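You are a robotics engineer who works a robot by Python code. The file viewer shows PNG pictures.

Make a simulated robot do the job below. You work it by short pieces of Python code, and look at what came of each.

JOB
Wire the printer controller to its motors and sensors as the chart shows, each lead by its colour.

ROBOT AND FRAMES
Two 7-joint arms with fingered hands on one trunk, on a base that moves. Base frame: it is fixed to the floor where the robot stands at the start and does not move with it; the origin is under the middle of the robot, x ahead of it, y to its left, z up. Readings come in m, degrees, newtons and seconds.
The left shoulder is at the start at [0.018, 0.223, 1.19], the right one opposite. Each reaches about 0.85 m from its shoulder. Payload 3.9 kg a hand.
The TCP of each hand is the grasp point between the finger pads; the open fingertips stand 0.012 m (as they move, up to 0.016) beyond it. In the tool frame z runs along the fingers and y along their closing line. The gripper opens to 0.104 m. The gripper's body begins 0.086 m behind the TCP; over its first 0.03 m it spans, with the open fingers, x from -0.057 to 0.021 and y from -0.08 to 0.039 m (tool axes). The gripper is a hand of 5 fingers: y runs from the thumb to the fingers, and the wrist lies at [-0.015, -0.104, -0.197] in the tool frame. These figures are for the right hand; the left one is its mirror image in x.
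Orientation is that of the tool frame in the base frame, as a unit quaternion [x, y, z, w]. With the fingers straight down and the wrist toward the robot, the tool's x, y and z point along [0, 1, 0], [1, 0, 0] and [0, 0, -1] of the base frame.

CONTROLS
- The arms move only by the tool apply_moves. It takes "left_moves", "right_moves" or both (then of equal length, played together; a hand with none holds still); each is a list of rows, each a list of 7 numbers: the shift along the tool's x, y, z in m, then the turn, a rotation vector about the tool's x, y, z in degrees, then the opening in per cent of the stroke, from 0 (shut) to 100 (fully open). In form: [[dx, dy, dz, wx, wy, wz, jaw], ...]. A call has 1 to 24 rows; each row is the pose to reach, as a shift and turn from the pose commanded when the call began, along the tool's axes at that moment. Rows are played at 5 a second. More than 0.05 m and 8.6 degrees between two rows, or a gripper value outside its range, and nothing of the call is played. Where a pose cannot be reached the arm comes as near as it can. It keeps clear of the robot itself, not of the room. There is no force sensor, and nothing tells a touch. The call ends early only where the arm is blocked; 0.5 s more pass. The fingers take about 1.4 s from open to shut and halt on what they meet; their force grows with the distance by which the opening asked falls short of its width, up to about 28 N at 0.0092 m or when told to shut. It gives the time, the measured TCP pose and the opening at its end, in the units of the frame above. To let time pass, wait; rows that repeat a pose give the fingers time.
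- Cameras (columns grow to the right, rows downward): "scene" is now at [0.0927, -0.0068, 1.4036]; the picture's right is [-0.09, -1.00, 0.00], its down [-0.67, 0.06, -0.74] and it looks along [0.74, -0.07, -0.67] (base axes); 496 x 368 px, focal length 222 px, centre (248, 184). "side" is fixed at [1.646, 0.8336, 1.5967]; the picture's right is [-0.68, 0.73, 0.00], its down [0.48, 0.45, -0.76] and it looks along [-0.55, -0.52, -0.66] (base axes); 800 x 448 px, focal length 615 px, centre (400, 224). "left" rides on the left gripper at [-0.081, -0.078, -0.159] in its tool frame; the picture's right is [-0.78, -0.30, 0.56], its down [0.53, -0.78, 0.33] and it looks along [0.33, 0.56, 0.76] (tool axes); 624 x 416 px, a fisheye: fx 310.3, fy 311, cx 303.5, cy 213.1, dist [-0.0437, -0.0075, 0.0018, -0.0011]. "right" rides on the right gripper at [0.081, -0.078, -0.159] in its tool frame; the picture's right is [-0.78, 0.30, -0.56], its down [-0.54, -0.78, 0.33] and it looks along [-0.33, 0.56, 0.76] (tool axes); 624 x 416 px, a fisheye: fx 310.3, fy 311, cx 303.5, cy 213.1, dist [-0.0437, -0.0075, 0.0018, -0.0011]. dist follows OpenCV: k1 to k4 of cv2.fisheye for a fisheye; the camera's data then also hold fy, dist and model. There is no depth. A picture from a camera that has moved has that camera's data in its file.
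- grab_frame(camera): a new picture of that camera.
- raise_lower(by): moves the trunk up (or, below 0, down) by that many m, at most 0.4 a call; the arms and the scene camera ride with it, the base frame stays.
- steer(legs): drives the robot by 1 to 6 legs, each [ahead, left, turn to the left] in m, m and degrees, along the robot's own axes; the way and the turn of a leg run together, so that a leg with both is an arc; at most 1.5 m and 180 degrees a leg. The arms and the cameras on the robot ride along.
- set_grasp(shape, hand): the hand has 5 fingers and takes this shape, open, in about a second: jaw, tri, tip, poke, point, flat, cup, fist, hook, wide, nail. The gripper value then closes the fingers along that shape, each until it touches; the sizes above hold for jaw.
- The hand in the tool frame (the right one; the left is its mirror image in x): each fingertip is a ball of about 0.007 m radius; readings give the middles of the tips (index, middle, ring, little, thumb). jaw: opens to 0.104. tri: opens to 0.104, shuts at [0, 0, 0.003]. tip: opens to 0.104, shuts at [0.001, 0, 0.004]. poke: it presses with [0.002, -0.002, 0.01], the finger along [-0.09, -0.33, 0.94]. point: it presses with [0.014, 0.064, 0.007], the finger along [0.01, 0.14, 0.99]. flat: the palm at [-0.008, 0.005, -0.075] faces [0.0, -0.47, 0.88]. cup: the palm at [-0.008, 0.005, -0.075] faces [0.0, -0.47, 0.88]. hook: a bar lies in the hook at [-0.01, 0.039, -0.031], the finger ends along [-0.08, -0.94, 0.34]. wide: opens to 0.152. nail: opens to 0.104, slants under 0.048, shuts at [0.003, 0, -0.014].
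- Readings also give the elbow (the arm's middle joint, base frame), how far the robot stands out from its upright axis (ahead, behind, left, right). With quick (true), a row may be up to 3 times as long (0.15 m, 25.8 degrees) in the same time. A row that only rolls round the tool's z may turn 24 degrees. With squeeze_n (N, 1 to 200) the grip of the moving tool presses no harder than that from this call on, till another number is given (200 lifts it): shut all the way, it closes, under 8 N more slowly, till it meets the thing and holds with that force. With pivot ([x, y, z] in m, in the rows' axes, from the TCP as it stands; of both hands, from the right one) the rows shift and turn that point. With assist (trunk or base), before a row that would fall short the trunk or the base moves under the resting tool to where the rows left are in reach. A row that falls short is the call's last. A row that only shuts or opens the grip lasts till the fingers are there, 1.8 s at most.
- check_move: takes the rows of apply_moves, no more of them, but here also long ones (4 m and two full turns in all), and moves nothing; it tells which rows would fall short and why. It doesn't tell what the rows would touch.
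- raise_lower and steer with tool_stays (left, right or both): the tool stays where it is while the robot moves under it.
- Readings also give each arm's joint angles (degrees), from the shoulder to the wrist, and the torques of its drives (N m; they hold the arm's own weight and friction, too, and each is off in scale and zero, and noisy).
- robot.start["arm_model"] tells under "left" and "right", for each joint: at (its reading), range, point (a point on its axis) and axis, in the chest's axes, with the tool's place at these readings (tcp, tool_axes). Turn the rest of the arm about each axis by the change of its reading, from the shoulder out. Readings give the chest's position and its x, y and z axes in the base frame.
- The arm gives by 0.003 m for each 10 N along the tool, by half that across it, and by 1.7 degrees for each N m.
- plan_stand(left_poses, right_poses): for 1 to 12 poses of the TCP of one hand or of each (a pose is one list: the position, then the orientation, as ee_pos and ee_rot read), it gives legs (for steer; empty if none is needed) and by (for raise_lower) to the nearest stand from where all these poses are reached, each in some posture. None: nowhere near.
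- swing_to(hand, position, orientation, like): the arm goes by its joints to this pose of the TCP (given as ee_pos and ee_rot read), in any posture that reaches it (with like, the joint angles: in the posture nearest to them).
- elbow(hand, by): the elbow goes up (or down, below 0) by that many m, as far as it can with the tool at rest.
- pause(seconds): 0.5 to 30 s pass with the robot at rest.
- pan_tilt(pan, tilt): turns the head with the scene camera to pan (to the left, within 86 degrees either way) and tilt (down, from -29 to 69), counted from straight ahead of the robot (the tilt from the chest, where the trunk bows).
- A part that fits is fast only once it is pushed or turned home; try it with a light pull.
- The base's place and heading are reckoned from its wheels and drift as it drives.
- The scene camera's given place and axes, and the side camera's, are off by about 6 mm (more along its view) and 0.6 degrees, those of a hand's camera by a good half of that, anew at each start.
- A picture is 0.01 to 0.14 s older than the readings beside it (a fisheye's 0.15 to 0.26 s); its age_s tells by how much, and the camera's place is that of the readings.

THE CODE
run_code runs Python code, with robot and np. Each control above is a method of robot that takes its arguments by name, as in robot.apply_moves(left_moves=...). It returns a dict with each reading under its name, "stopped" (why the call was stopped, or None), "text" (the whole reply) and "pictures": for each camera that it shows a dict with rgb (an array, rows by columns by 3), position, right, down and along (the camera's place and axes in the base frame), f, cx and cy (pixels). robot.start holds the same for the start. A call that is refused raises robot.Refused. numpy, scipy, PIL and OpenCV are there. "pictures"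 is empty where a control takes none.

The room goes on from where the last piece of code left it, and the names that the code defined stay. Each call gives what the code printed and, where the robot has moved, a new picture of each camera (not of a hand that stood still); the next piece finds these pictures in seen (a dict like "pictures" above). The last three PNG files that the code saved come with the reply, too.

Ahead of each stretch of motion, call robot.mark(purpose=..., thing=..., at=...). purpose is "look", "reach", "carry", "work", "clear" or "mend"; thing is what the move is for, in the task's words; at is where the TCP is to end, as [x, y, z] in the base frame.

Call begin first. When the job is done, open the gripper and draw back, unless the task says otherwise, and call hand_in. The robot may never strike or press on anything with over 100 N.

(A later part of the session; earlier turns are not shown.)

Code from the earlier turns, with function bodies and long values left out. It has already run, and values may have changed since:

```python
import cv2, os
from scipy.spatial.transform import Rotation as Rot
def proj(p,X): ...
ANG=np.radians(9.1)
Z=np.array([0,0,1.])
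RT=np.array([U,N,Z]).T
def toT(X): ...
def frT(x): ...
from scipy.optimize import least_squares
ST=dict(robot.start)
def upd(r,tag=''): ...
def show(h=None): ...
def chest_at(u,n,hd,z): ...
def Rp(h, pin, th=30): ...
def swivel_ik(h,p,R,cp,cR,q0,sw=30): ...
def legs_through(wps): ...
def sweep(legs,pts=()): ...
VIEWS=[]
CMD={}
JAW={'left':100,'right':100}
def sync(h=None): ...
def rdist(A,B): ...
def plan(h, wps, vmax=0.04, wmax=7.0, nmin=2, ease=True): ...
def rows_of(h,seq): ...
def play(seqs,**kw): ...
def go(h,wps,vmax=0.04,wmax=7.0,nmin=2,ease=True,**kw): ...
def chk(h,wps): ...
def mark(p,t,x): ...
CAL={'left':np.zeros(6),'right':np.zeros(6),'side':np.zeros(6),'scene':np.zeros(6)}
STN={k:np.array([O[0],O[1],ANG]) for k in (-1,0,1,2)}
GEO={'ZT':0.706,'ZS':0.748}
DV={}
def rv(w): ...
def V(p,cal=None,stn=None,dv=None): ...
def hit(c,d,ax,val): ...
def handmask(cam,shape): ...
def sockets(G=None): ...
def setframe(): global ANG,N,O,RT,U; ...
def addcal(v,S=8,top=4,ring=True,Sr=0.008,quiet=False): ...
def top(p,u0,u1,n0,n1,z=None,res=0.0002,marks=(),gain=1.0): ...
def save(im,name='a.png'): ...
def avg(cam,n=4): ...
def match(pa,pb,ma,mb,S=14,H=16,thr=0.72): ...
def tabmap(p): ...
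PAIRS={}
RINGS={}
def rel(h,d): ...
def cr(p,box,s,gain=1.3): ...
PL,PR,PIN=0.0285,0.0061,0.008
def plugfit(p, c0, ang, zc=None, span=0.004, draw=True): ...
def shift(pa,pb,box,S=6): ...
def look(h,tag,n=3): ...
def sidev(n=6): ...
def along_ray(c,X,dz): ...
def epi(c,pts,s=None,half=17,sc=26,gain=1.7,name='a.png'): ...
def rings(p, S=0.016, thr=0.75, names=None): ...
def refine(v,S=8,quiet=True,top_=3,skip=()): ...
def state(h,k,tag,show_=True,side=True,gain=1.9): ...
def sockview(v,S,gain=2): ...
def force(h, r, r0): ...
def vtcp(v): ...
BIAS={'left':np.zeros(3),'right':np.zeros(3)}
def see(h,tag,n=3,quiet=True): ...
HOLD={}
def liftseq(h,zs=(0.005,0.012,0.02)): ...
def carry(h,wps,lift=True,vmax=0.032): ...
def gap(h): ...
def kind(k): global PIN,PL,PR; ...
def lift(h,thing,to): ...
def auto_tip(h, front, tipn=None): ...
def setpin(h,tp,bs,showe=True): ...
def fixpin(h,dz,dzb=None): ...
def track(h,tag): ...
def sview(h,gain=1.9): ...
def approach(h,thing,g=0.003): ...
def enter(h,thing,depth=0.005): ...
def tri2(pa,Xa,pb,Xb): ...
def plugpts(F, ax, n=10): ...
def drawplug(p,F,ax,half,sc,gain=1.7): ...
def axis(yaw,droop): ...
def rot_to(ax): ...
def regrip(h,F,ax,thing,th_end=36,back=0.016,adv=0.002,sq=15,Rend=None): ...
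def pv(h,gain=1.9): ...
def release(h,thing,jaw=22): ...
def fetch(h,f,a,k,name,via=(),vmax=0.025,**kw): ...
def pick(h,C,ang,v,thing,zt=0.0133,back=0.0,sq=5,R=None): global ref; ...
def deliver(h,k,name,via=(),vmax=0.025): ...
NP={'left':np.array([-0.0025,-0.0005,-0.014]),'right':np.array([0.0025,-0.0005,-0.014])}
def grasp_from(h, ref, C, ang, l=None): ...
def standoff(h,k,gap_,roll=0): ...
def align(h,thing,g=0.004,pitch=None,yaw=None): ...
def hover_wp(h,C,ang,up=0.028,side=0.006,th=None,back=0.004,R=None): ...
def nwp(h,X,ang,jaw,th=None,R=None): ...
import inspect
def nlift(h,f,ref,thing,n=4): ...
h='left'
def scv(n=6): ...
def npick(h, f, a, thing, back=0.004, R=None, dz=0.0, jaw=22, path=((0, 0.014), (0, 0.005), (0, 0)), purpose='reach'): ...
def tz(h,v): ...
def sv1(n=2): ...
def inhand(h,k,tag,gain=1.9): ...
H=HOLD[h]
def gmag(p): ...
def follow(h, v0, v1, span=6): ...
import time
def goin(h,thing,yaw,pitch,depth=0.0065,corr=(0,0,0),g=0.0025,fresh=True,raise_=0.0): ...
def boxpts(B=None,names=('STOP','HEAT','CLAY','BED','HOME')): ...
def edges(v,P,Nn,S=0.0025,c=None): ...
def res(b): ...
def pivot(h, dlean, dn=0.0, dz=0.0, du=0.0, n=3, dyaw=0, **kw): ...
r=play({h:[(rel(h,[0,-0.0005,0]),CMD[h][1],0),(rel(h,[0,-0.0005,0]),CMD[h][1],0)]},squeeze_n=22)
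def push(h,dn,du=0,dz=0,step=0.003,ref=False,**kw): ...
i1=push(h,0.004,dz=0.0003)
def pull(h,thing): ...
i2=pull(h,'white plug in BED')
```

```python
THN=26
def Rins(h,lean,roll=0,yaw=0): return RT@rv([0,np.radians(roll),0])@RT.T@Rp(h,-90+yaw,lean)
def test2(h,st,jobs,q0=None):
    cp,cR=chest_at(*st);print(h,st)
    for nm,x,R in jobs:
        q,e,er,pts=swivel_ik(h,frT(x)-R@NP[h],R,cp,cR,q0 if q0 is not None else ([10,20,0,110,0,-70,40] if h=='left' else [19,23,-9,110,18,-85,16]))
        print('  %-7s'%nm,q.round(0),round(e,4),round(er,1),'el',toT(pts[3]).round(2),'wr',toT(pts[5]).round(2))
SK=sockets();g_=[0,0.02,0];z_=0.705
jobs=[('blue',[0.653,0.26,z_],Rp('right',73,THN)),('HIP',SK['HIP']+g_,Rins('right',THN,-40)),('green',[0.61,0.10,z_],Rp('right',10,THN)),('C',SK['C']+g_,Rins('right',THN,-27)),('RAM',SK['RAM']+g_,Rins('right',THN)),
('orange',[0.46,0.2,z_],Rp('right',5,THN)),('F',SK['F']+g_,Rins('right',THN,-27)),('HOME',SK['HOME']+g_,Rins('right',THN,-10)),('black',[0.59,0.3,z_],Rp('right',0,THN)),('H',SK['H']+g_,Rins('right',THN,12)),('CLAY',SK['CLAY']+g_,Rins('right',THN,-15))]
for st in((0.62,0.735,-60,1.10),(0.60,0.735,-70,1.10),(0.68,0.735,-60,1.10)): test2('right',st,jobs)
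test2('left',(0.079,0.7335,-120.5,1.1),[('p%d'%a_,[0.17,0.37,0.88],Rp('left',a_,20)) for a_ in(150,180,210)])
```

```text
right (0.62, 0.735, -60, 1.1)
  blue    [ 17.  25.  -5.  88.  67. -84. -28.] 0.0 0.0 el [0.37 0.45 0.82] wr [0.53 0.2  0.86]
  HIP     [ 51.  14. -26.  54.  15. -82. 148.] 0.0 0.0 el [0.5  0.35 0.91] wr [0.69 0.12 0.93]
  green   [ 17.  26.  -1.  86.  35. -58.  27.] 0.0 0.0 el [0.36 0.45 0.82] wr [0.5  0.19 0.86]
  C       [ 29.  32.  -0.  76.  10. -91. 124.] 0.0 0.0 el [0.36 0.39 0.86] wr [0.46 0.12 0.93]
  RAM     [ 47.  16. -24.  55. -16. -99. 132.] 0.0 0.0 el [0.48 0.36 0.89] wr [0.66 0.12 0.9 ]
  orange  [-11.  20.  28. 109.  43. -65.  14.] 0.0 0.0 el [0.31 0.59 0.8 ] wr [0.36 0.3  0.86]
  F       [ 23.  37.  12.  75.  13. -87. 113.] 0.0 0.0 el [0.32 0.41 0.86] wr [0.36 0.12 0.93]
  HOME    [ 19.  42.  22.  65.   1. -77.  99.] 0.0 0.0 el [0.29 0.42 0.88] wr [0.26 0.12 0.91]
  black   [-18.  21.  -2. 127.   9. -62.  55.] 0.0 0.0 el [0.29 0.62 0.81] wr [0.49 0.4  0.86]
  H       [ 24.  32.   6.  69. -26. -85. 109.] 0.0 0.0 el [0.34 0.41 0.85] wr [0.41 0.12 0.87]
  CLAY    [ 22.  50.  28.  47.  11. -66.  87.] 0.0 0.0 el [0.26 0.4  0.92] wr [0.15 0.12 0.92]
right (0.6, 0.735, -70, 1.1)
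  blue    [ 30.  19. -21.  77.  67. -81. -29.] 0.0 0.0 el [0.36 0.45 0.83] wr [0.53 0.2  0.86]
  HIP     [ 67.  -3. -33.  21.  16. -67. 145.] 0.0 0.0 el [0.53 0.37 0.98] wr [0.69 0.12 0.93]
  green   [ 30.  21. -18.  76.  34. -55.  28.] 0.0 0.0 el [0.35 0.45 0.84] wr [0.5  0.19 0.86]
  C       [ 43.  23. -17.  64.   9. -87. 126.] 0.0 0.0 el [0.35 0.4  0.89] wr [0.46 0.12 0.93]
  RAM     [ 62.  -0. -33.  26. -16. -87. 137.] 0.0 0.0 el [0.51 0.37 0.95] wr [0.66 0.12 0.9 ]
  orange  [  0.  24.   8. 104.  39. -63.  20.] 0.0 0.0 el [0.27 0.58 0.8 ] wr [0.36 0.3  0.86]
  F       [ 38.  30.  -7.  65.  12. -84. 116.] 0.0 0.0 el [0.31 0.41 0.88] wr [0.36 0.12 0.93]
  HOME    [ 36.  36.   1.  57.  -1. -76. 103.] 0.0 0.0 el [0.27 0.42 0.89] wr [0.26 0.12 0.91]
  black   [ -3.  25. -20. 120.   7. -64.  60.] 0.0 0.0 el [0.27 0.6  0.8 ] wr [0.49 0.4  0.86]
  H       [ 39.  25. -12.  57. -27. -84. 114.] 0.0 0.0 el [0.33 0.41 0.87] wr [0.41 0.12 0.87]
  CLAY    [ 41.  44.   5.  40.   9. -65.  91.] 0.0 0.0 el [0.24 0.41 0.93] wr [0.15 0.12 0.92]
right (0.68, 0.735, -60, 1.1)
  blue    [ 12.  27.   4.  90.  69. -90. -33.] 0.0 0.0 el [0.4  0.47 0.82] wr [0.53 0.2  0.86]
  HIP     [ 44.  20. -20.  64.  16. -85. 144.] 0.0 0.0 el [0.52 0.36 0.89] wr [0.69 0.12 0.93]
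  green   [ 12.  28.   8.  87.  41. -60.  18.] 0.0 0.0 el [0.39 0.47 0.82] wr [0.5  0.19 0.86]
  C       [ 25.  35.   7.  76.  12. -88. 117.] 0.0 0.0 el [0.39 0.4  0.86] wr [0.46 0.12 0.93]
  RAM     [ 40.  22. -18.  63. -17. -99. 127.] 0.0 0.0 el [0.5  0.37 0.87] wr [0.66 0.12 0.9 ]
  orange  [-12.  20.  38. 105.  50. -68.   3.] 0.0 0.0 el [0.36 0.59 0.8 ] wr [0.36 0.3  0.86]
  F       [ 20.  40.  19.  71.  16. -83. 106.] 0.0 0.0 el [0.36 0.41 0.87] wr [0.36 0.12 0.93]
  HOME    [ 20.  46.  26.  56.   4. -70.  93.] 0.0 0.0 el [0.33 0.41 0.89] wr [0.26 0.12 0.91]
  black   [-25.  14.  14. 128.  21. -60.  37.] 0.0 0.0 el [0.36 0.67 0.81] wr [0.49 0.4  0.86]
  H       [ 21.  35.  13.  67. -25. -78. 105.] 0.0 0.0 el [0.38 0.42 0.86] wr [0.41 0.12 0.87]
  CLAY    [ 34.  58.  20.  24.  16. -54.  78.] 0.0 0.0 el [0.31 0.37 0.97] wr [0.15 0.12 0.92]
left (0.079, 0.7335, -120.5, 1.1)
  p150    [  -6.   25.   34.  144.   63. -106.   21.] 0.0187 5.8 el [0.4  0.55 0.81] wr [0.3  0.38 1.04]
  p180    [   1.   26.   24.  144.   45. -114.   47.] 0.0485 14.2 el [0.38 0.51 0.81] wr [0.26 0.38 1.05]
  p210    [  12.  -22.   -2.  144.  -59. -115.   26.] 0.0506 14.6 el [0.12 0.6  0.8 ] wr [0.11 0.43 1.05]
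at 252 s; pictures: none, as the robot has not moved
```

```python
def rig_from(st_to,X,R):
    # a pose wanted at stance st_to, carried back to the stance of now (same place on the robot)
    b=ST['robot x, y, heading'];c0=toT([b[0],b[1],0]);h0=b[2]-np.degrees(ANG);Q=rv([0,0,np.radians(h0-st_to[2])])
    return frT(c0+Q@(np.array(X)-[st_to[0],st_to[1],0])),RT@Q@RT.T@R
FR=(0.62,0.735,-60)
w0=release(h,'white plug in BED',jaw=20);sync('right');JAW['right']=100
Rb=Rp('right',73,THN);pr,Rr=rig_from(FR,toT(frT([0.645,0.265,0.80])-Rb@NP['right']),Rb)
wl=[w0,nwp('left',[0.15,0.13,0.815],258,22),nwp('left',[0.20,0.27,0.85],215,22,th=20)];wr=[(pr,Rr,22)]
chk('left',wl);chk('right',wr);print(toT(pr),rdist(Rr,CMD['right'][1]))
sl=plan('left',wl);sr=plan('right',wr,nmin=len(sl));print(len(sl),len(sr))
mark('clear','white plug in BED',wl[-1][0]);r=play({'left':sl,'right':sr});show()
legs=legs_through([(0.36,0.745,-92),FR]);print(legs);sw=sweep(legs);print(sw[::8].round(3),sw[:,3].min())
```

```text
left T [0.1418 0.0151 0.7239] err mm [-1.7  1.1 -0.7] deg 0.22 w 0.0198 t 252.3
left hand would fall short: row 10, 11, 12 (row 10: joint 4, 6 at its end (1 is at the shoulder); short by 0.012 m and 4.0 degrees; the last pose is in reach with the trunk moved by 0.05 m; with assist the robot looks for a place from which the rows are in reach)
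left fingertips at the last pose, as now bent (base frame): [[0.748, 0.365, 0.849], [0.747, 0.396, 0.88], [0.76, 0.411, 0.883], [0.767, 0.421, 0.885], [0.722, 0.391, 0.85]]
every row is in reach
[-0.3139  0.4811  0.7863] 49.159685043325574
12 12
 left T [0.184  0.2452 0.8341] err mm [-14.3 -23.   -1.9] deg 10.44 w 0.0223 t 255.0
 right T [-0.3074  0.4859  0.782 ] err mm [ 6.5  4.9 -4.3] deg 4.64 w 0.0335 t 255.0
left T [0.184  0.2452 0.8341] w 0.0223 q [9.5, 7.0, 6.3, 143.9, -24.0, -114.7, 61.5] elb [0.2659 0.5285 0.7711]
right T [-0.3074  0.4859  0.782 ] w 0.0335 q [18.7, 24.6, 4.5, 111.3, 64.6, -98.2, -10.9] elb [-0.296   0.8077  0.8114]
base [0.0792 0.7335] -120.5 chest [0.0761 0.7304 1.0991] stop None t 255.0
[[-0.09066856413943136, 0.2690611355661602, 28.544625283327434], [0.07355492358361436, 0.2531348619430727, 32.0]]
[[   0.086    0.732 -119.831    0.315]
 [   0.142    0.724 -114.122    0.307]
 [   0.199    0.721 -108.413    0.304]
 [   0.256    0.724 -102.704    0.307]
 [   0.312    0.733  -96.995    0.316]
 [   0.366    0.743  -91.2      0.326]
 [   0.417    0.73   -84.8      0.313]
 [   0.47     0.723  -78.4      0.306]
 [   0.522    0.722  -72.       0.305]
 [   0.575    0.726  -65.6      0.309]] 0.3041864216680092
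at 255 s; pictures: scene, right, left, side
```

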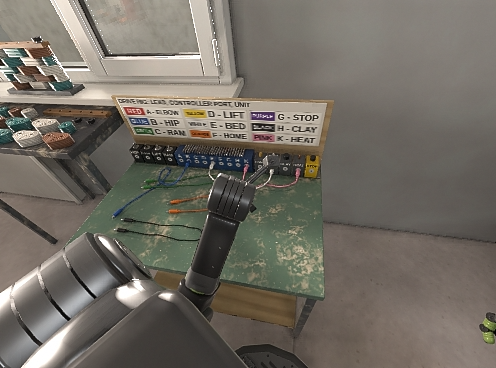

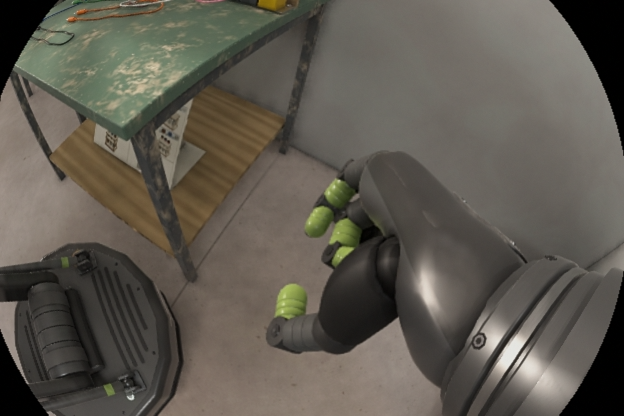

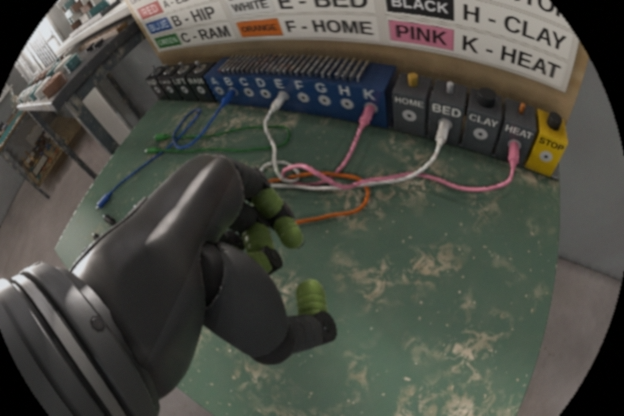

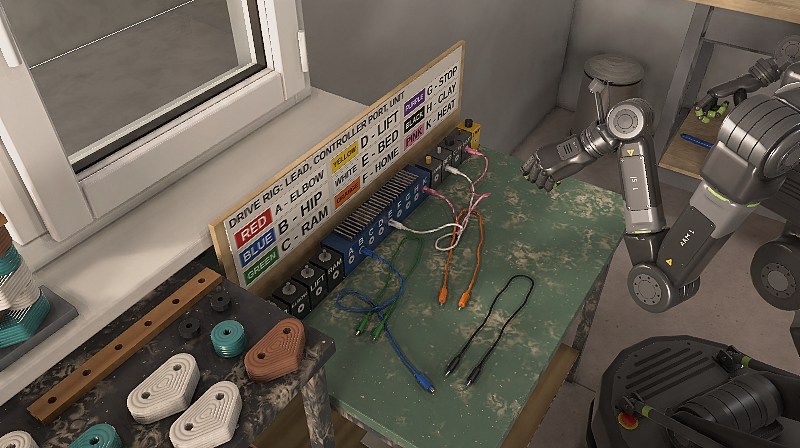

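```python
sync();JAW['right']=32
legs=legs_through([(0.36,0.760,-91),FR]);sw=sweep(legs);print(legs,sw[:,3].min())
robot.mark(purpose='reach',thing='free blue plug',at=[float(x) for x in frT([0.64,0.265,0.79])])
r=upd(robot.steer(legs=legs),'steer');print(r['stopped']);STANCE=3;STN[3]=STN[2].copy();sync();show()
vr=look('right','FR0',3);vl=look('left','FR0L',2)
```

```text
[[-0.10297897949261624, 0.26591924393112, 29.544625283327438], [0.09040112189010369, 0.24847860564041624, 31.0]] 0.30909250615970346
None
left T [1.0987 0.5783 0.8355] w 0.0223 q [9.6, 7.0, 6.1, 143.9, -24.2, -115.0, 61.4] elb [0.8939 0.795  0.7719]
right T [0.642  0.2777 0.7826] w 0.0304 q [18.6, 24.6, 4.4, 111.6, 64.4, -98.1, -10.9] elb [0.3735 0.4458 0.8074]
base [0.6229 0.7298] -60.8 chest [0.6255 0.7307 1.0983] stop None t 258.9
at 259 s; pictures: scene, right, left, side
```

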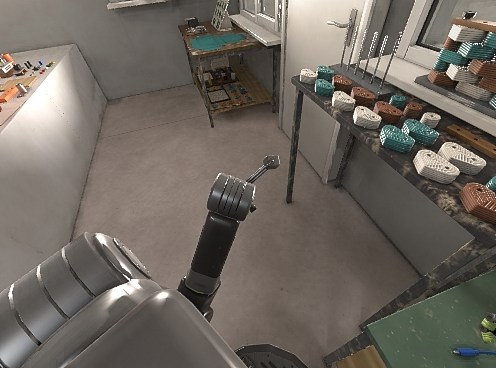

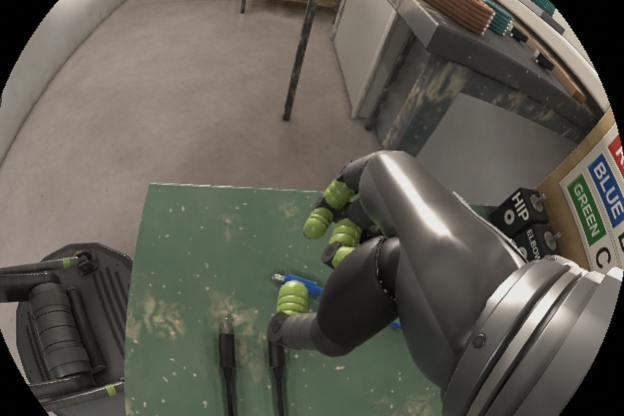

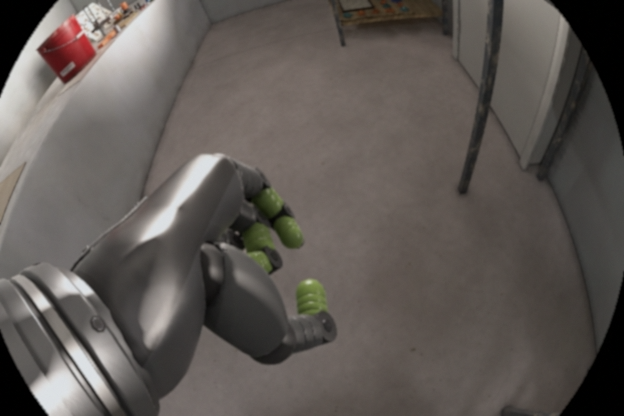

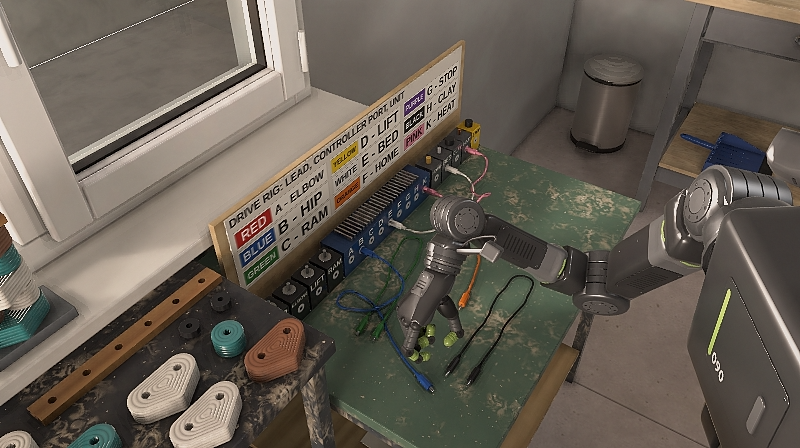

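```python
robot.mark(purpose='look',thing='controller and leads',at=[float(x) for x in CMD['right'][0]]);upd(robot.pan_tilt(pan=-38,tilt=42),'head')
h='right';addcal(vr,S=24,Sr=0.02,top=6)
print([(x['id'],x['tag'],x['stance']) for x in VIEWS if x['cam']=='right'],[k for k in PAIRS if VIEWS[k[0]]['cam']=='right' or VIEWS[k[1]]['cam']=='right'])
s=sv1(4);save(np.hstack([top(vr,0.5,0.78,0.1,0.43,res=0.0005),top(s,0.5,0.78,0.1,0.43,res=0.0005,gain=1.3)]))
```

```text
FR0 [('side0', 21, [1.0, 1.8]), ('Bstand', 10, [1.2, 1.8]), ('Bout', 9, [0.7, 1.6]), ('Bstand2b', 5, [0.9, 2.0]), ('Bnear', 3, [0.7, 1.6])]
   rings {}
[(5, 'R0', 0), (7, 'R1', 1), (109, 'FR0', 3)] [(2, 7), (4, 7), (0, 7), (6, 7), (7, 8), (7, 9), (3, 109), (11, 109), (21, 109), (17, 109), (18, 109)]
at 261 s; pictures: scene, side, a.png
```

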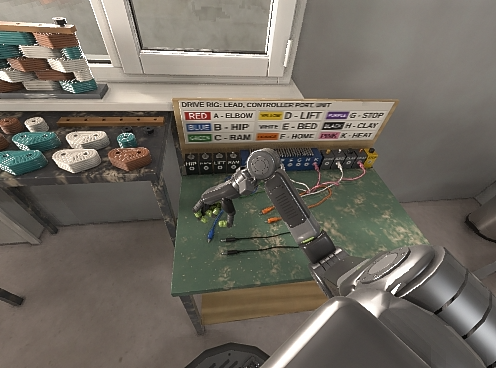

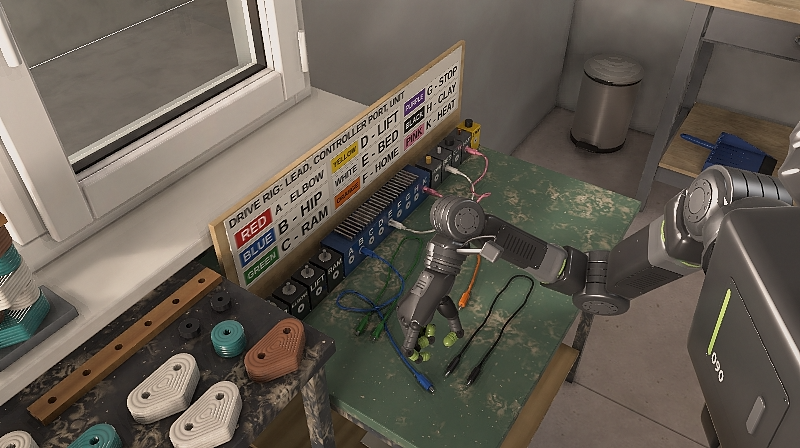

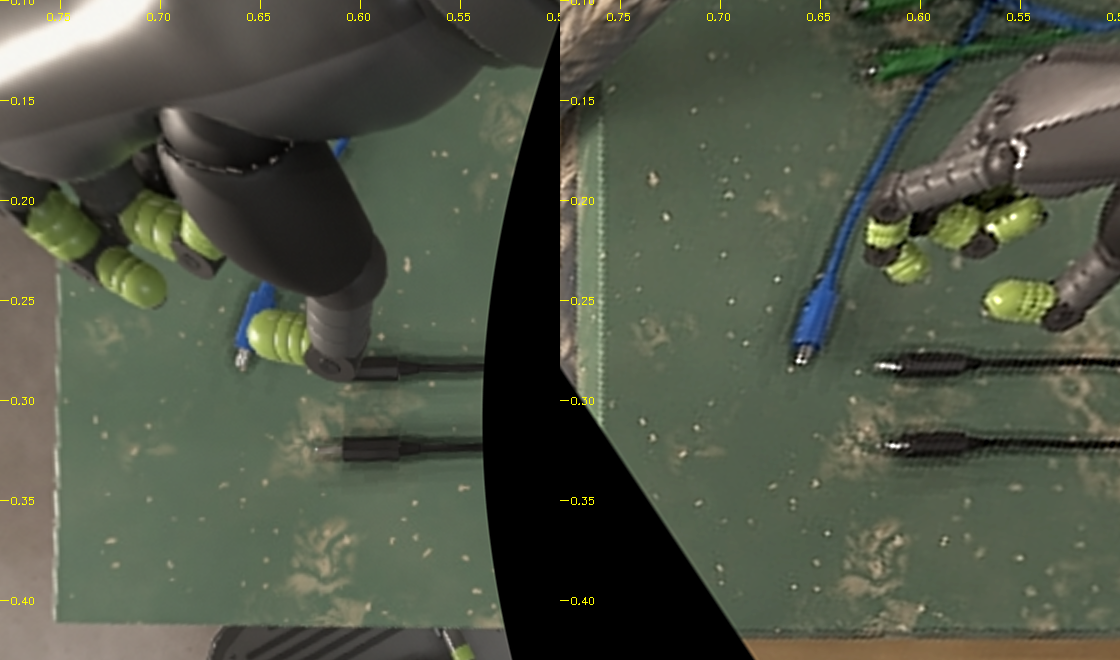

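```python
def tipdraw(v,box,sc=5,gain=1.3):
    h=v['cam'];c=V(v);p,R=vtcp(v);im=cr(v,box,sc,gain)
    for i in(0,4):
        X=p+R@np.array(v['st'][h+'_fingertips'][i]);d=X-c['position'];e1=np.cross(d,Z);e1/=np.linalg.norm(e1);e2=np.cross(d,e1);e2/=np.linalg.norm(e2)
        for t in np.linspace(0,2*np.pi,24):
            q=(proj(c,X+0.007*(e1*np.cos(t)+e2*np.sin(t)))+.5-box[:2])*sc;cv2.circle(im,(int(q[0]),int(q[1])),2,(255,0,0),-1)
    return im
save(np.hstack([tipdraw(vl,(250,190,360,340)),tipdraw(vr,(247,190,357,340),gain=1.0)]))
```

```text
at 261 s; pictures: a.png
```

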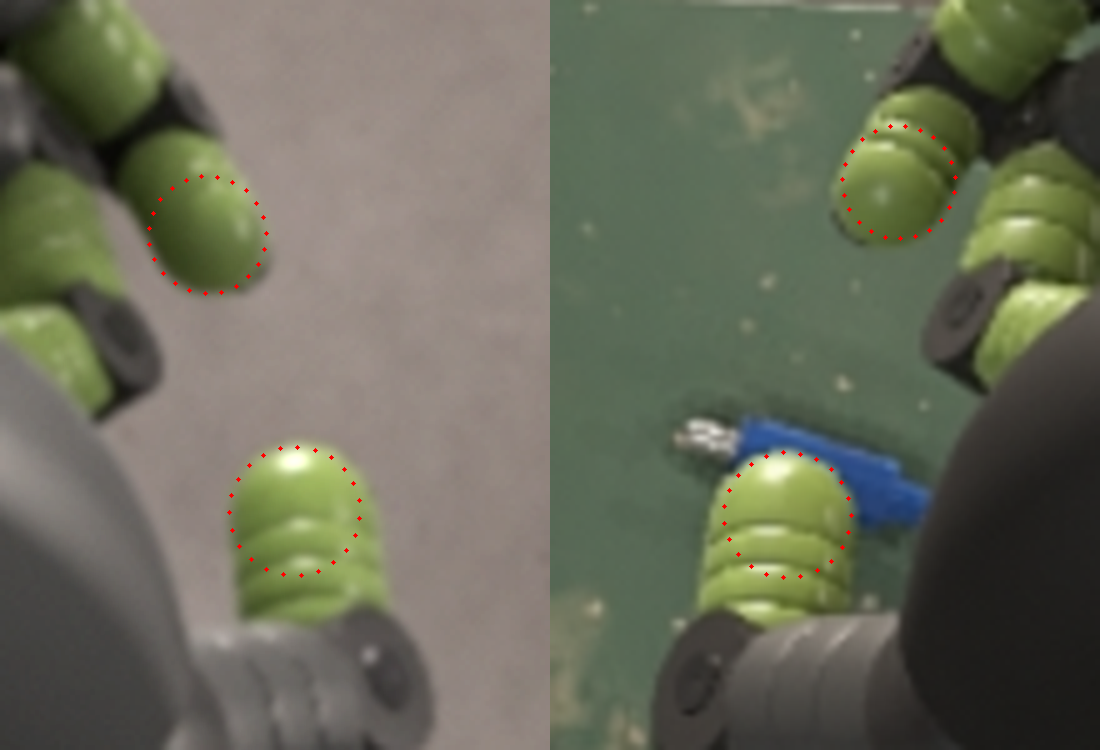

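```python
sc=scv(5);save(np.vstack([top(s,0.0,0.7,-0.02,0.35,res=0.0006,gain=1.3),top(sc,0.0,0.7,-0.02,0.35,res=0.0006,gain=1.2)]),'a.png')
save(top(VIEWS[108] if VIEWS[108]['cam']=='left' else vl,0.15,0.55,0.0,0.3,res=0.0005,gain=1.6),'b.png');print([(x['id'],x['tag']) for x in VIEWS[-6:]])
```

```text
[(105, 'regrip'), (106, 'push'), (107, 'push'), (108, 'pull'), (109, 'FR0'), (110, 'FR0L')]
at 261 s; pictures: a.png, b.png
```

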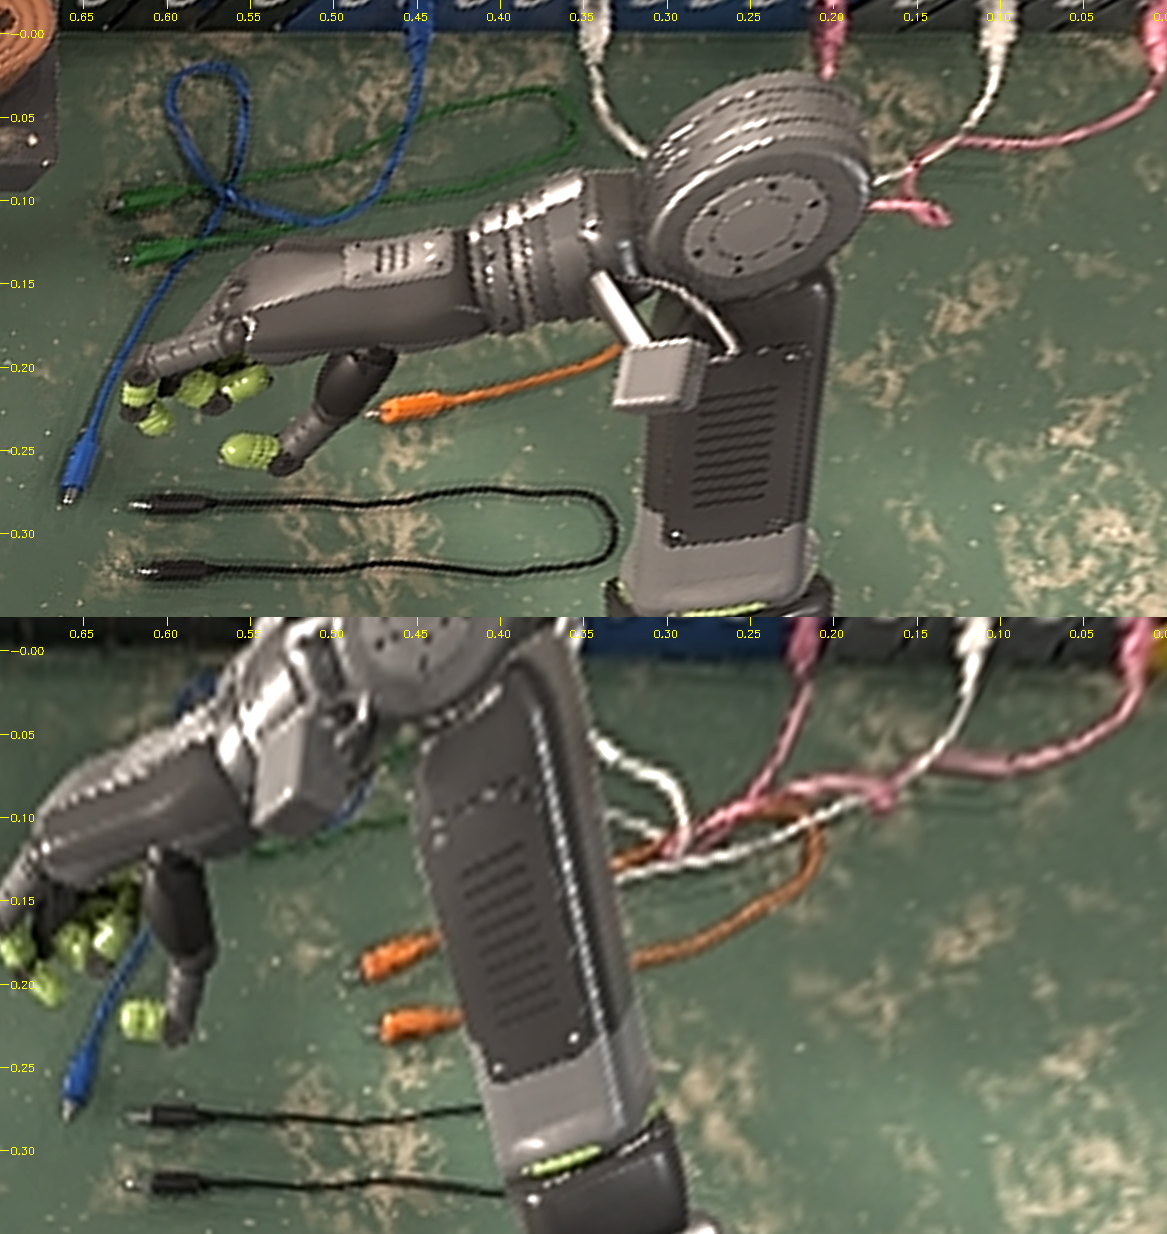

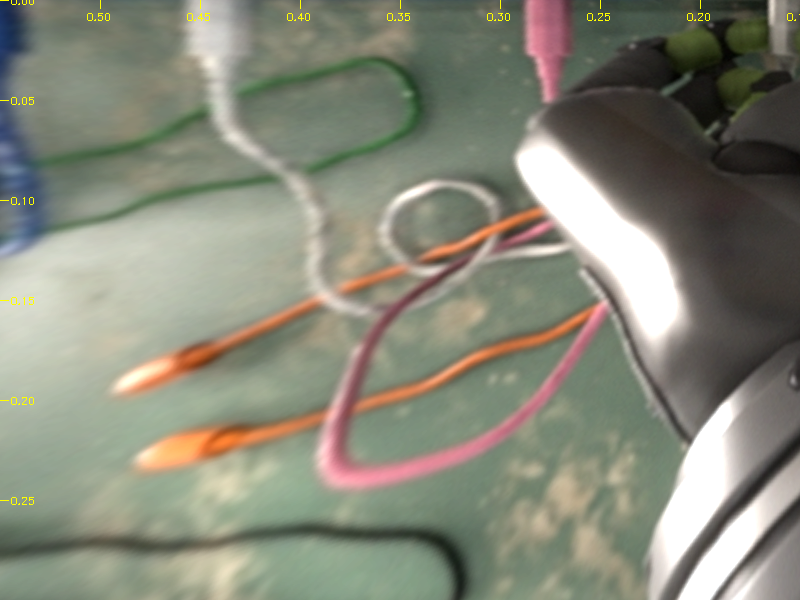

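```python
THN=28;h='right';kind('jack');C=np.array([0.452,0.224,GEO['ZT']+0.006]);hw=hover_wp(h,C,7);hw=(hw[0],hw[1],20);mark('reach','orange plug',hw[0])
wps=[nwp(h,[0.52,0.25,0.775],30,22),hw];r=go(h,wps,vmax=0.04,wmax=7.5);a=look(h,'hoverO2',3);addcal(a,S=12,Sr=0.012,top=5);show(h)
```

```text
right T [0.452  0.2285 0.7204] err mm [ 0.3 -1.   1.1] deg 0.43 w 0.0218 t 264.1
hoverO2 [('side0', 63, [1.8, 0.7]), ('Bstand', 20, [2.6, -1.8]), ('Bstand2b', 16, [2.1, -1.4]), ('Bregrip', 15, [1.7, -0.9]), ('Bpush', 15, [1.8, -0.9])]
   rings {'HOME': (0.96, [2.8, 4.2]), 'H': (0.96, [2.9, 3.4]), 'G': (0.98, [2.9, 3.0]), 'F': (0.95, [3.0, 2.5]), 'D': (0.93, [2.7, 1.7]), 'C': (0.94, [2.4, 1.1]), 'A': (0.95, [1.8, 0.3]), 'RAM': (0.96, [1.7, -0.1]), 'LIFT': (0.92, [1.6, -0.5]), 'ELBOW': (0.95, [1.7, -0.8]), 'HIP': (0.96, [1.8, -1.1])}
right T [0.452  0.2285 0.7204] w 0.0218 q [-8.6, 13.0, 40.4, 118.2, 49.0, -77.0, 4.8] elb [0.3378 0.6041 0.7817]
base [0.6229 0.7298] -60.8 chest [0.6234 0.7311 1.0991] stop None t 264.1
at 264 s; pictures: scene, right, side
```

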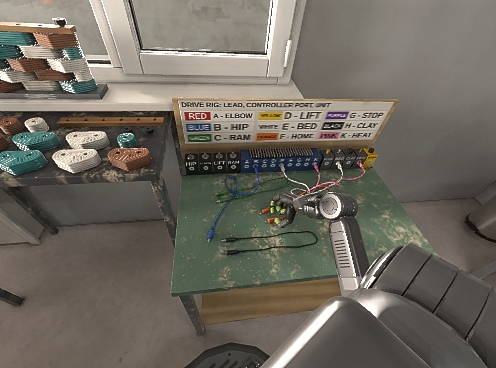

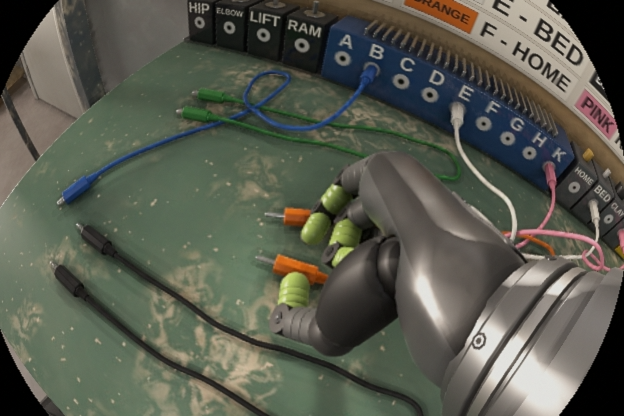

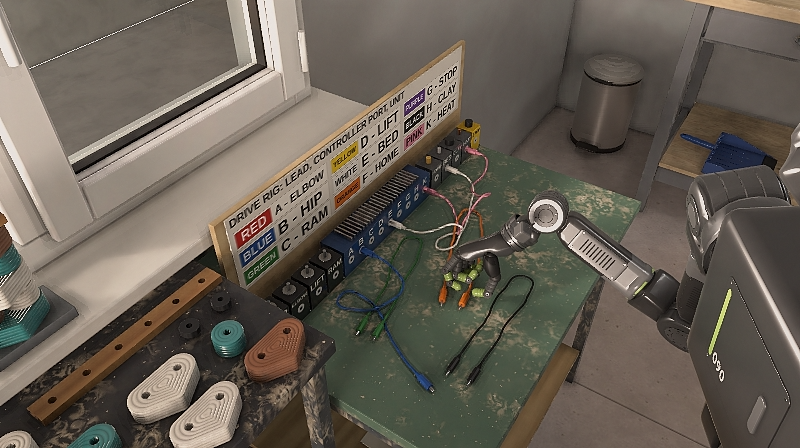

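```python
def calib(cams=('right',),sts=(3,),ids=None,sig=(0.0007,0.003)):
    ids=ids or [x['id'] for x in VIEWS if x['cam'] in cams and x['stance'] in sts and (RINGS.get(x['id']) or any(x['id'] in k for k in PAIRS))]
    prs=[(k,m) for k,m in PAIRS.items() if k[0] in ids or k[1] in ids];fx={i:V(VIEWS[i]) for k,m in prs for i in k if i not in ids};SK=sockets()
    x0=np.r_[np.concatenate([CAL[c] for c in cams]+[np.zeros(0)]),np.concatenate([STN[s] for s in sts]+[np.zeros(0)]),np.concatenate([DV.get(i,np.zeros(6)) for i in ids])];s0={s:STN[s].copy() for s in sts}
    def un(x):
        cal=dict(CAL);cal.update({c:x[6*i:6*i+6] for i,c in enumerate(cams)});o=6*len(cams);stn=dict(STN);stn.update({s:x[o+3*i:o+3*i+3] for i,s in enumerate(sts)});o+=3*len(sts)
        return cal,stn,{i:x[o+6*j:o+6*j+6] for j,i in enumerate(ids)}
    def res(x,parts=False):
        cal,stn,dv=un(x);C=dict(fx);C.update({i:V(VIEWS[i],cal[VIEWS[i]['cam']],stn[VIEWS[i]['stance']],dv[i]) for i in ids});a=[np.zeros(0)];b=[np.zeros(0)]
        for (i,j),m in prs:
            Xi=hit(C[i],m[0],2,GEO['ZT']);Xj=hit(C[j],m[1],2,GEO['ZT']);sg=np.hypot(np.linalg.norm(Xi-C[i]['position'],axis=1)/C[i]['f'],np.linalg.norm(Xj-C[j]['position'],axis=1)/C[j]['f'])*0.6
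            a.append(((Xi-Xj)[:,:2]/sg[:,None]).ravel())
        for i in ids:
            for k,o_ in RINGS.get(i,{}).items(): d=(SK[k]-C[i]['position'])@C[i]['R'];b.append((d/np.linalg.norm(d)-o_[0])*C[i]['f']/0.2)
        a=np.concatenate(a);b=np.concatenate(b);hub=lambda r:r/np.sqrt(np.sqrt(1+(r/1.5)**2))
        if parts: return a,b
        pr=[cal[c]/np.r_[[.003]*3,[.005]*3] for c in cams]+[d/np.r_[[sig[0]]*3,[sig[1]]*3] for d in dv.values()]+[(stn[s]-s0[s])/.03 for s in sts]
        if 'right' in cams:
            c=V(vr,cal['right'],stn[vr['stance']],np.zeros(6));c0=V(vr,CAL0R,stn[vr['stance']],np.zeros(6));X=c0['position']+c0['R']@TIPC;d=(X-c['position'])@c['R'];pr.append((d/np.linalg.norm(d)-TIPC/np.linalg.norm(TIPC))*0.19/0.0006)
        return np.r_[hub(a),hub(b),np.concatenate(pr)]
    s=least_squares(res,x0,x_scale=0.001,method='lm',max_nfev=10*len(x0));cal,stn,dv=un(s.x);CAL.update(cal);STN.update(stn);DV.update(dv);a_,b_=res(s.x,True)
    print('rms',np.sqrt(np.mean(a_**2)).round(2),np.sqrt(np.mean(b_**2)).round(2),len(a_),len(b_))
    for c in cams: print(c,(cal[c][:3]*1000).round(1),np.degrees(cal[c][3:]).round(2))
    for k in sts: print('stance',k,stn[k][:2],np.degrees(stn[k][2]).round(2))
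    for i in ids: print(' ',i,VIEWS[i]['tag'],(dv[i]*1000).round(1))
CAL0R=CAL['right'].copy();c0=V(vr,dv=np.zeros(6));p_,R_=vtcp(vr);TIPC=(p_+R_@NP['right']-V(vr)['position'])@V(vr)['R'];print(TIPC,STN[3][:2],np.degrees(STN[3][2]))
calib(ids=[7,109,a['id']]);setframe()
RINGS[a['id']]=rings(a,S=0.004,thr=0.88);calib(ids=[7,109,a['id']]);setframe();print({k:o[2].tolist() for k,o in rings(a,S=0.003).items()})
p,Rt=vtcp(a);a['cmd']=toT(CMD[h][0]);a['bias']=p-a['cmd'];print(a['bias'])
f2=plugfit(a,C[:2],7,span=0.006);save(f2[2],'b.png');save(top(a,0.38,0.52,0.15,0.29,res=0.0002,gain=1.2),'a.png')
```

```text
[0.0007 0.0259 0.1796] [0.5843 0.0778] 9.844625283327447
rms 0.5 0.4 938 33
right [2.3 3.4 1.3] [-0.31  0.02 -0.06]
stance 3 [0.58   0.0857] 9.18
  7 R1 [ 0.1 -0.  -0.5 -0.6 -0.6  1.1]
  109 FR0 [ 0.1  0.   0.2 -0.   0.7 -0.2]
  111 hoverO2 [-0.   0.4  0.3 -2.   0.2 -1.3]
rms 0.5 0.29 938 33
right [2.3 3.3 1.2] [-0.32  0.03 -0.06]
stance 3 [0.5799 0.0858] 9.17
  7 R1 [ 0.1 -0.  -0.5 -0.6 -0.7  1. ]
  109 FR0 [ 0.1  0.   0.2 -0.   0.7 -0.2]
  111 hoverO2 [-0.   0.4  0.3 -2.1  0.3 -1.2]
{'HOME': [0.0, 0.0], 'H': [0.0, 0.0], 'G': [0.0, 0.0], 'F': [0.0, -0.0], 'D': [-0.0, -0.0], 'C': [-0.1, -0.0], 'A': [-0.2, 0.0], 'RAM': [-0.2, 0.1], 'LIFT': [-0.1, 0.0], 'ELBOW': [0.0, 0.1], 'HIP': [0.1, 0.1]}
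[ 0.0013 -0.0002  0.0002]
 plug [0.4531 0.2239 0.7048] pin 8.8 score 0.48
at 264 s; pictures: b.png, a.png
```

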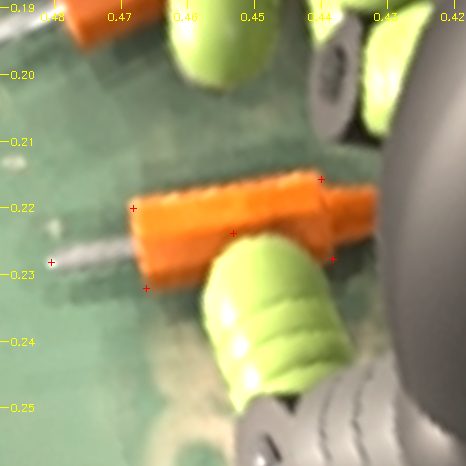

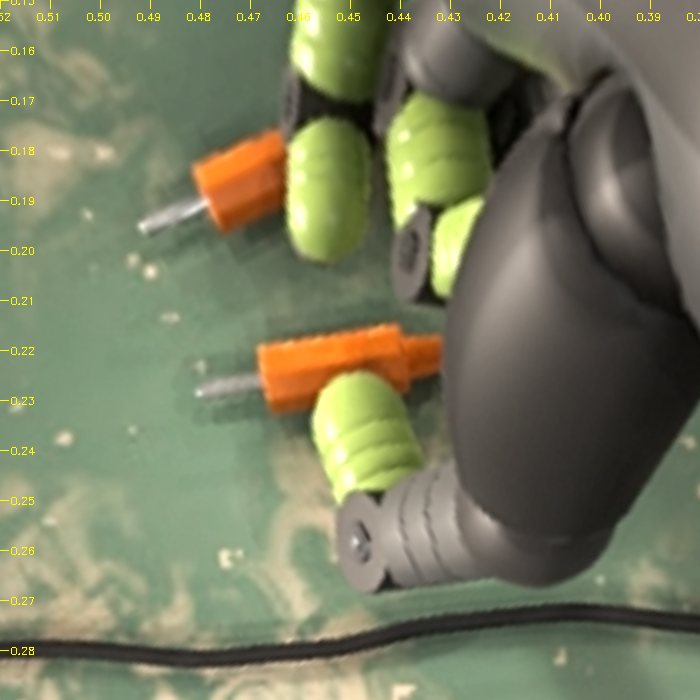

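```python
BIAS['right']=np.array([0.001,-0.0002,0.0002])
ref=npick(h,f2,a,'orange plug',jaw=20,dz=-0.0005,path=((0.001,0.014),(0.001,0.005),(0.0005,0)))
f3=plugfit(ref,f2[0][:2],f2[1],span=0.003);save(f3[2],'b.png');save(cr(ref,(227,205,367,335),5,1.2),'a.png');print(ST['right_fingertips'])
```

```text
right T [0.4536 0.2248 0.6949] err mm [1.3 0.7 3.8] deg 0.39 w 0.0221 t 265.2
 table force [ 0.8  0.6 -5.1]
 right T [0.454  0.2247 0.6947] err mm [1.7 0.6 3.6] deg 0.39 w 0.0124 t 266.6
 gap 0.0258
 seen TCP [0.4546 0.2244 0.694 ] -cmd mm [2.3 0.3 2.9] rot [-0.1 -0.3  0.2] rings 9
 tips z [ 9.9 10.9] gap now 0.0258
 plug [0.4538 0.2243 0.7048] pin 15.0 score 0.54
[[0.0028, 0.012, -0.0152], [-0.0094, -0.0031, -0.0479], [-0.025, -0.0073, -0.0559], [-0.0372, -0.0081, -0.0627], [0.0024, -0.0138, -0.0166]]
at 267 s; pictures: scene, right, side, b.png, a.png
```

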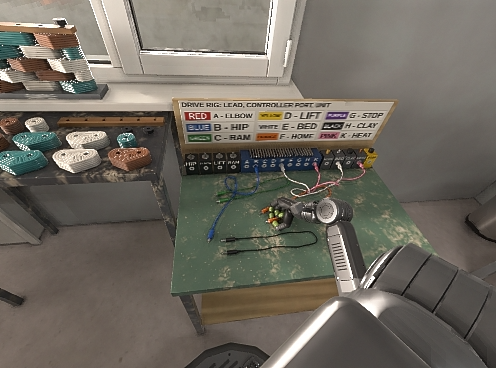

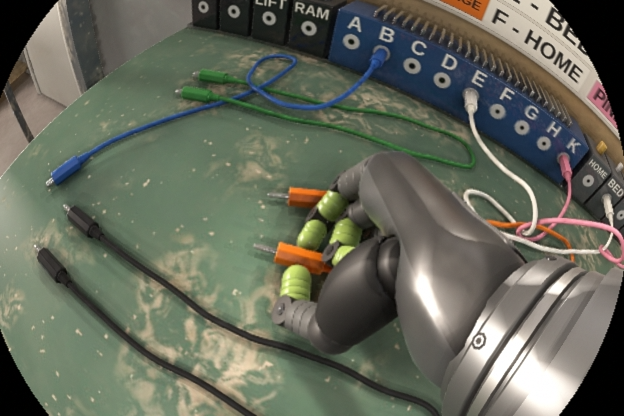

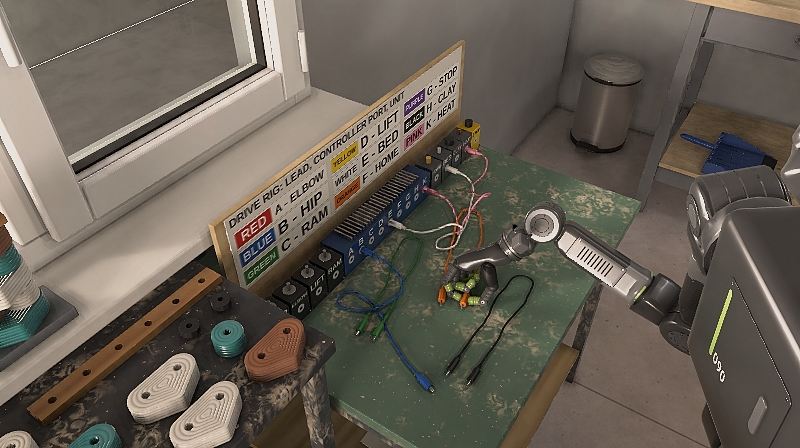

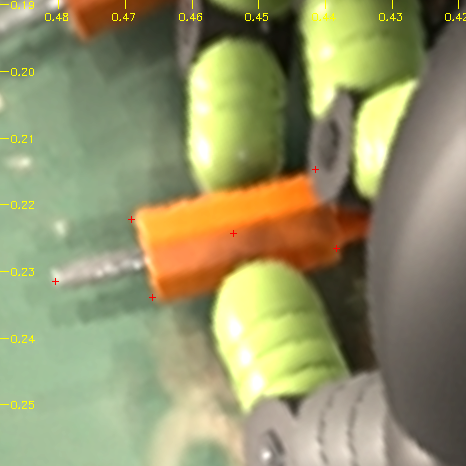

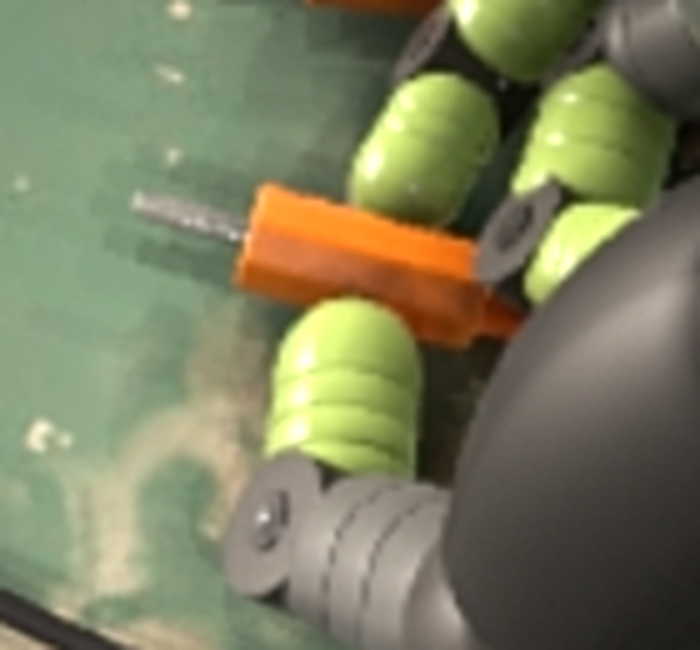

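```python
def hold(h,ref,f):
    grasp_from(h,ref,f[0],f[1]);H=HOLD[h];c=V(ref);d=np.array([np.cos(np.radians(f[1])),np.sin(np.radians(f[1])),0])
    H['tipc']=(f[0]+d*(PL/2+PIN)-c['position'])@c['R'];H['basec']=(f[0]+d*PL/2-c['position'])@c['R'];H['v']=ref;H['tip0']=H['tipc'].copy();H['base0']=H['basec'].copy()
    t_=np.array(ref['st'][h+'_fingertips']);p,R=vtcp(ref);G=p+R@((t_[0]+t_[4])/2);H['grip']=float((f[0]+d*PL/2-G)@d);print(' grip',round(H['grip']*1000,1),'mm behind the front');return H
def qsee(h,tag,near=None):
    # one picture, pose fitted on the rings alone
    v=look(h,tag,1);i0=v['id'];SK=sockets();names=None if near is None else [k for k in SK if abs(SK[k][0]-SK[near][0])<0.2]
    def res(d):
        c=V(v,dv=d);out=[d/np.r_[[.001]*3,[.004]*3]]
        for k,o_ in RINGS[i0].items():
            e=(SK[k]-c['position'])@c['R'];out.append((e/np.linalg.norm(e)-o_[0])*c['f']/0.2)
        return np.concatenate(out)
    for it in range(2):
        RINGS[i0]=rings(v,S=(0.006,0.0025)[it],thr=0.88,names=names);DV[i0]=least_squares(res,DV.get(i0,np.zeros(6)),x_scale=.001,loss='soft_l1',f_scale=2).x
    p,Rt=vtcp(v);v['cmd']=toT(CMD[h][0]);v['bias']=p-v['cmd'];print(' seen -cmd mm',(v['bias']*1000).round(1),'rot',np.degrees(Rot.from_matrix(Rt@(RT.T@CMD[h][1]).T).as_rotvec()).round(1),'rings',list(RINGS[i0]));return v
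def state(h):
    H=HOLD[h];c=V(H['v']);T=c['position']+c['R']@H['tipc'];B=c['position']+c['R']@H['basec'];ax=(T-B)/np.linalg.norm(T-B);return T,B,np.degrees(np.arctan2(ax[0],-ax[1])),np.degrees(np.arcsin(ax[2]))
def review(h,gain=1.3,s=None):
    H=HOLD[h];v=H['v'];c=V(v);S=sockets()[H['k']];T,B,y_,p_=state(h);zc=H['zc']=T[2];H['org']=(S[0]+0.025,-0.008)
    im=top(v,S[0]-0.025,S[0]+0.025,-0.008,0.056,z=zc,res=0.0001,gain=gain,marks=[S,T,along_ray(c,B,zc-B[2])])[:624]
    save(np.hstack([im,epi(c,[T,B],s=s or sv1(1),half=13,sc=24,name=None)]))
def liftcarry(h,wps,vmax=0.045,wmax=8.0,zs=(0.008,0.016)):
    s0=[(rel(h,[0,0,z]),CMD[h][1],0) for z in zs];c0=CMD[h];CMD[h]=s0[-1][:2];s1=plan(h,wps,vmax=vmax,wmax=wmax);CMD[h]=c0;return s0+s1
def transfer(h,k,seq,thing,auto=True,depth=0.0065,gain=1.3):
    H=HOLD[h];H['k']=k;mark('carry',thing,seq[-1][0]);r=play({h:seq});t_=time.time();v=qsee(h,k+'stand',k)
    tc,bc=follow(h,H['v'],v,span=5);dT,dB=tc-H['tipc'],bc-H['basec'];da=np.degrees(np.linalg.norm(dT-dB)/PIN);H.update(tipc=tc,basec=bc,v=v);T,B,y_,p_=state(h)
    print(' gap',gap(h),'moved in grip: tip %.1f base %.1f mm, %.1f deg'%(np.linalg.norm(dT)*1e3,np.linalg.norm(dB)*1e3,da),'tip-socket',((T-sockets()[k])*1000).round(1),'yaw,pitch',round(y_,1),round(p_,1),'cpu',round(time.time()-t_,2))
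    if auto and gap(h)>0.022 and np.linalg.norm(dT)<0.0016 and da<3.5 and k in RINGS[v['id']]:
        goin(h,thing,y_,p_,depth=depth,fresh=False);return True
    review(h,gain);return False
def goin(h,thing,yaw,pitch,depth=0.0065,corr=(0,0,0),g=0.0025,fresh=True,raise_=0.0,gain=1.5):
    H=HOLD[h];v0=H['v'];c=V(v0);S=sockets()[H['k']]
    if fresh:
        v1=look(h,'fresh',1);H['tipc'],H['basec']=follow(h,v0,v1,span=4)
    T=c['position']+c['R']@H['tipc']+np.array(corr);print(' tip-socket',((T-S)*1000).round(1))
    Q=rot_to(axis(yaw,pitch)).T;p,_=vtcp(v0);b=v0['bias'];w=Rot.from_matrix(Q).as_rotvec();R0_=CMD[h][1]
    n=max(2,int(np.ceil(np.degrees(np.linalg.norm(w))/5)));seq=[]
    for i in range(1,n+1):
        t=i/n;tl=min(1,1.5*t);Qi=rv(w*tl);Ti=T+(S+[0,g,0]-T)*[tl,t,tl];seq.append((frT(Ti+Qi@(p-T)-b),RT@Qi@RT.T@R0_,0))
    pe,Re,_=seq[-1]
    for t in(.3,.65,1): seq.append((pe+RT@np.array([0,-(g+depth)*t,raise_*max(0,t-.3)/.7]),Re,0))
    mark('work',thing,seq[-1][0]);H['r0']=dict(ST);r=play({h:seq});H['F']=force(h,r,H['r0']);print(' force',H['F'],'gap',gap(h))
    s=sv1(1);v=qsee(h,'in',H['k']);c=V(v);H['v']=v;H['e']=c['position']+c['R']@H['tipc']-S;H['b']=c['position']+c['R']@H['basec'];print(' tip-socket',(H['e']*1000).round(1))
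    save(np.hstack([sview(h,gain),epi(c,[S+H['e'],H['b']],s=s,half=15,sc=19,name=None)]))
H=hold(h,ref,f3);so=standoff(h,'HOME',0.009,roll=-13)
via=[nwp(h,[0.42,0.20,0.775],-8,0),nwp(h,[0.31,0.105,0.815],-52,0),nwp(h,[0.205,0.05,0.778],-90,0,R=Rins(h,THN,-10,-2))]
seq=liftcarry(h,via+[so]);print(len(seq));r=robot.check_move(right_moves=rows_of(h,seq));print(r['text'].split('\n')[0])
t_=time.time();rings(ref,S=0.006,thr=0.88);print(time.time()-t_)
```

```text
in tool [ 0.0044 -0.0001 -0.0099] [ 0.8761 -0.1032  0.471 ]
 grip 18.5 mm behind the front
18
every row is in reach
0.1479191780090332
at 267 s; pictures: scene, side
```

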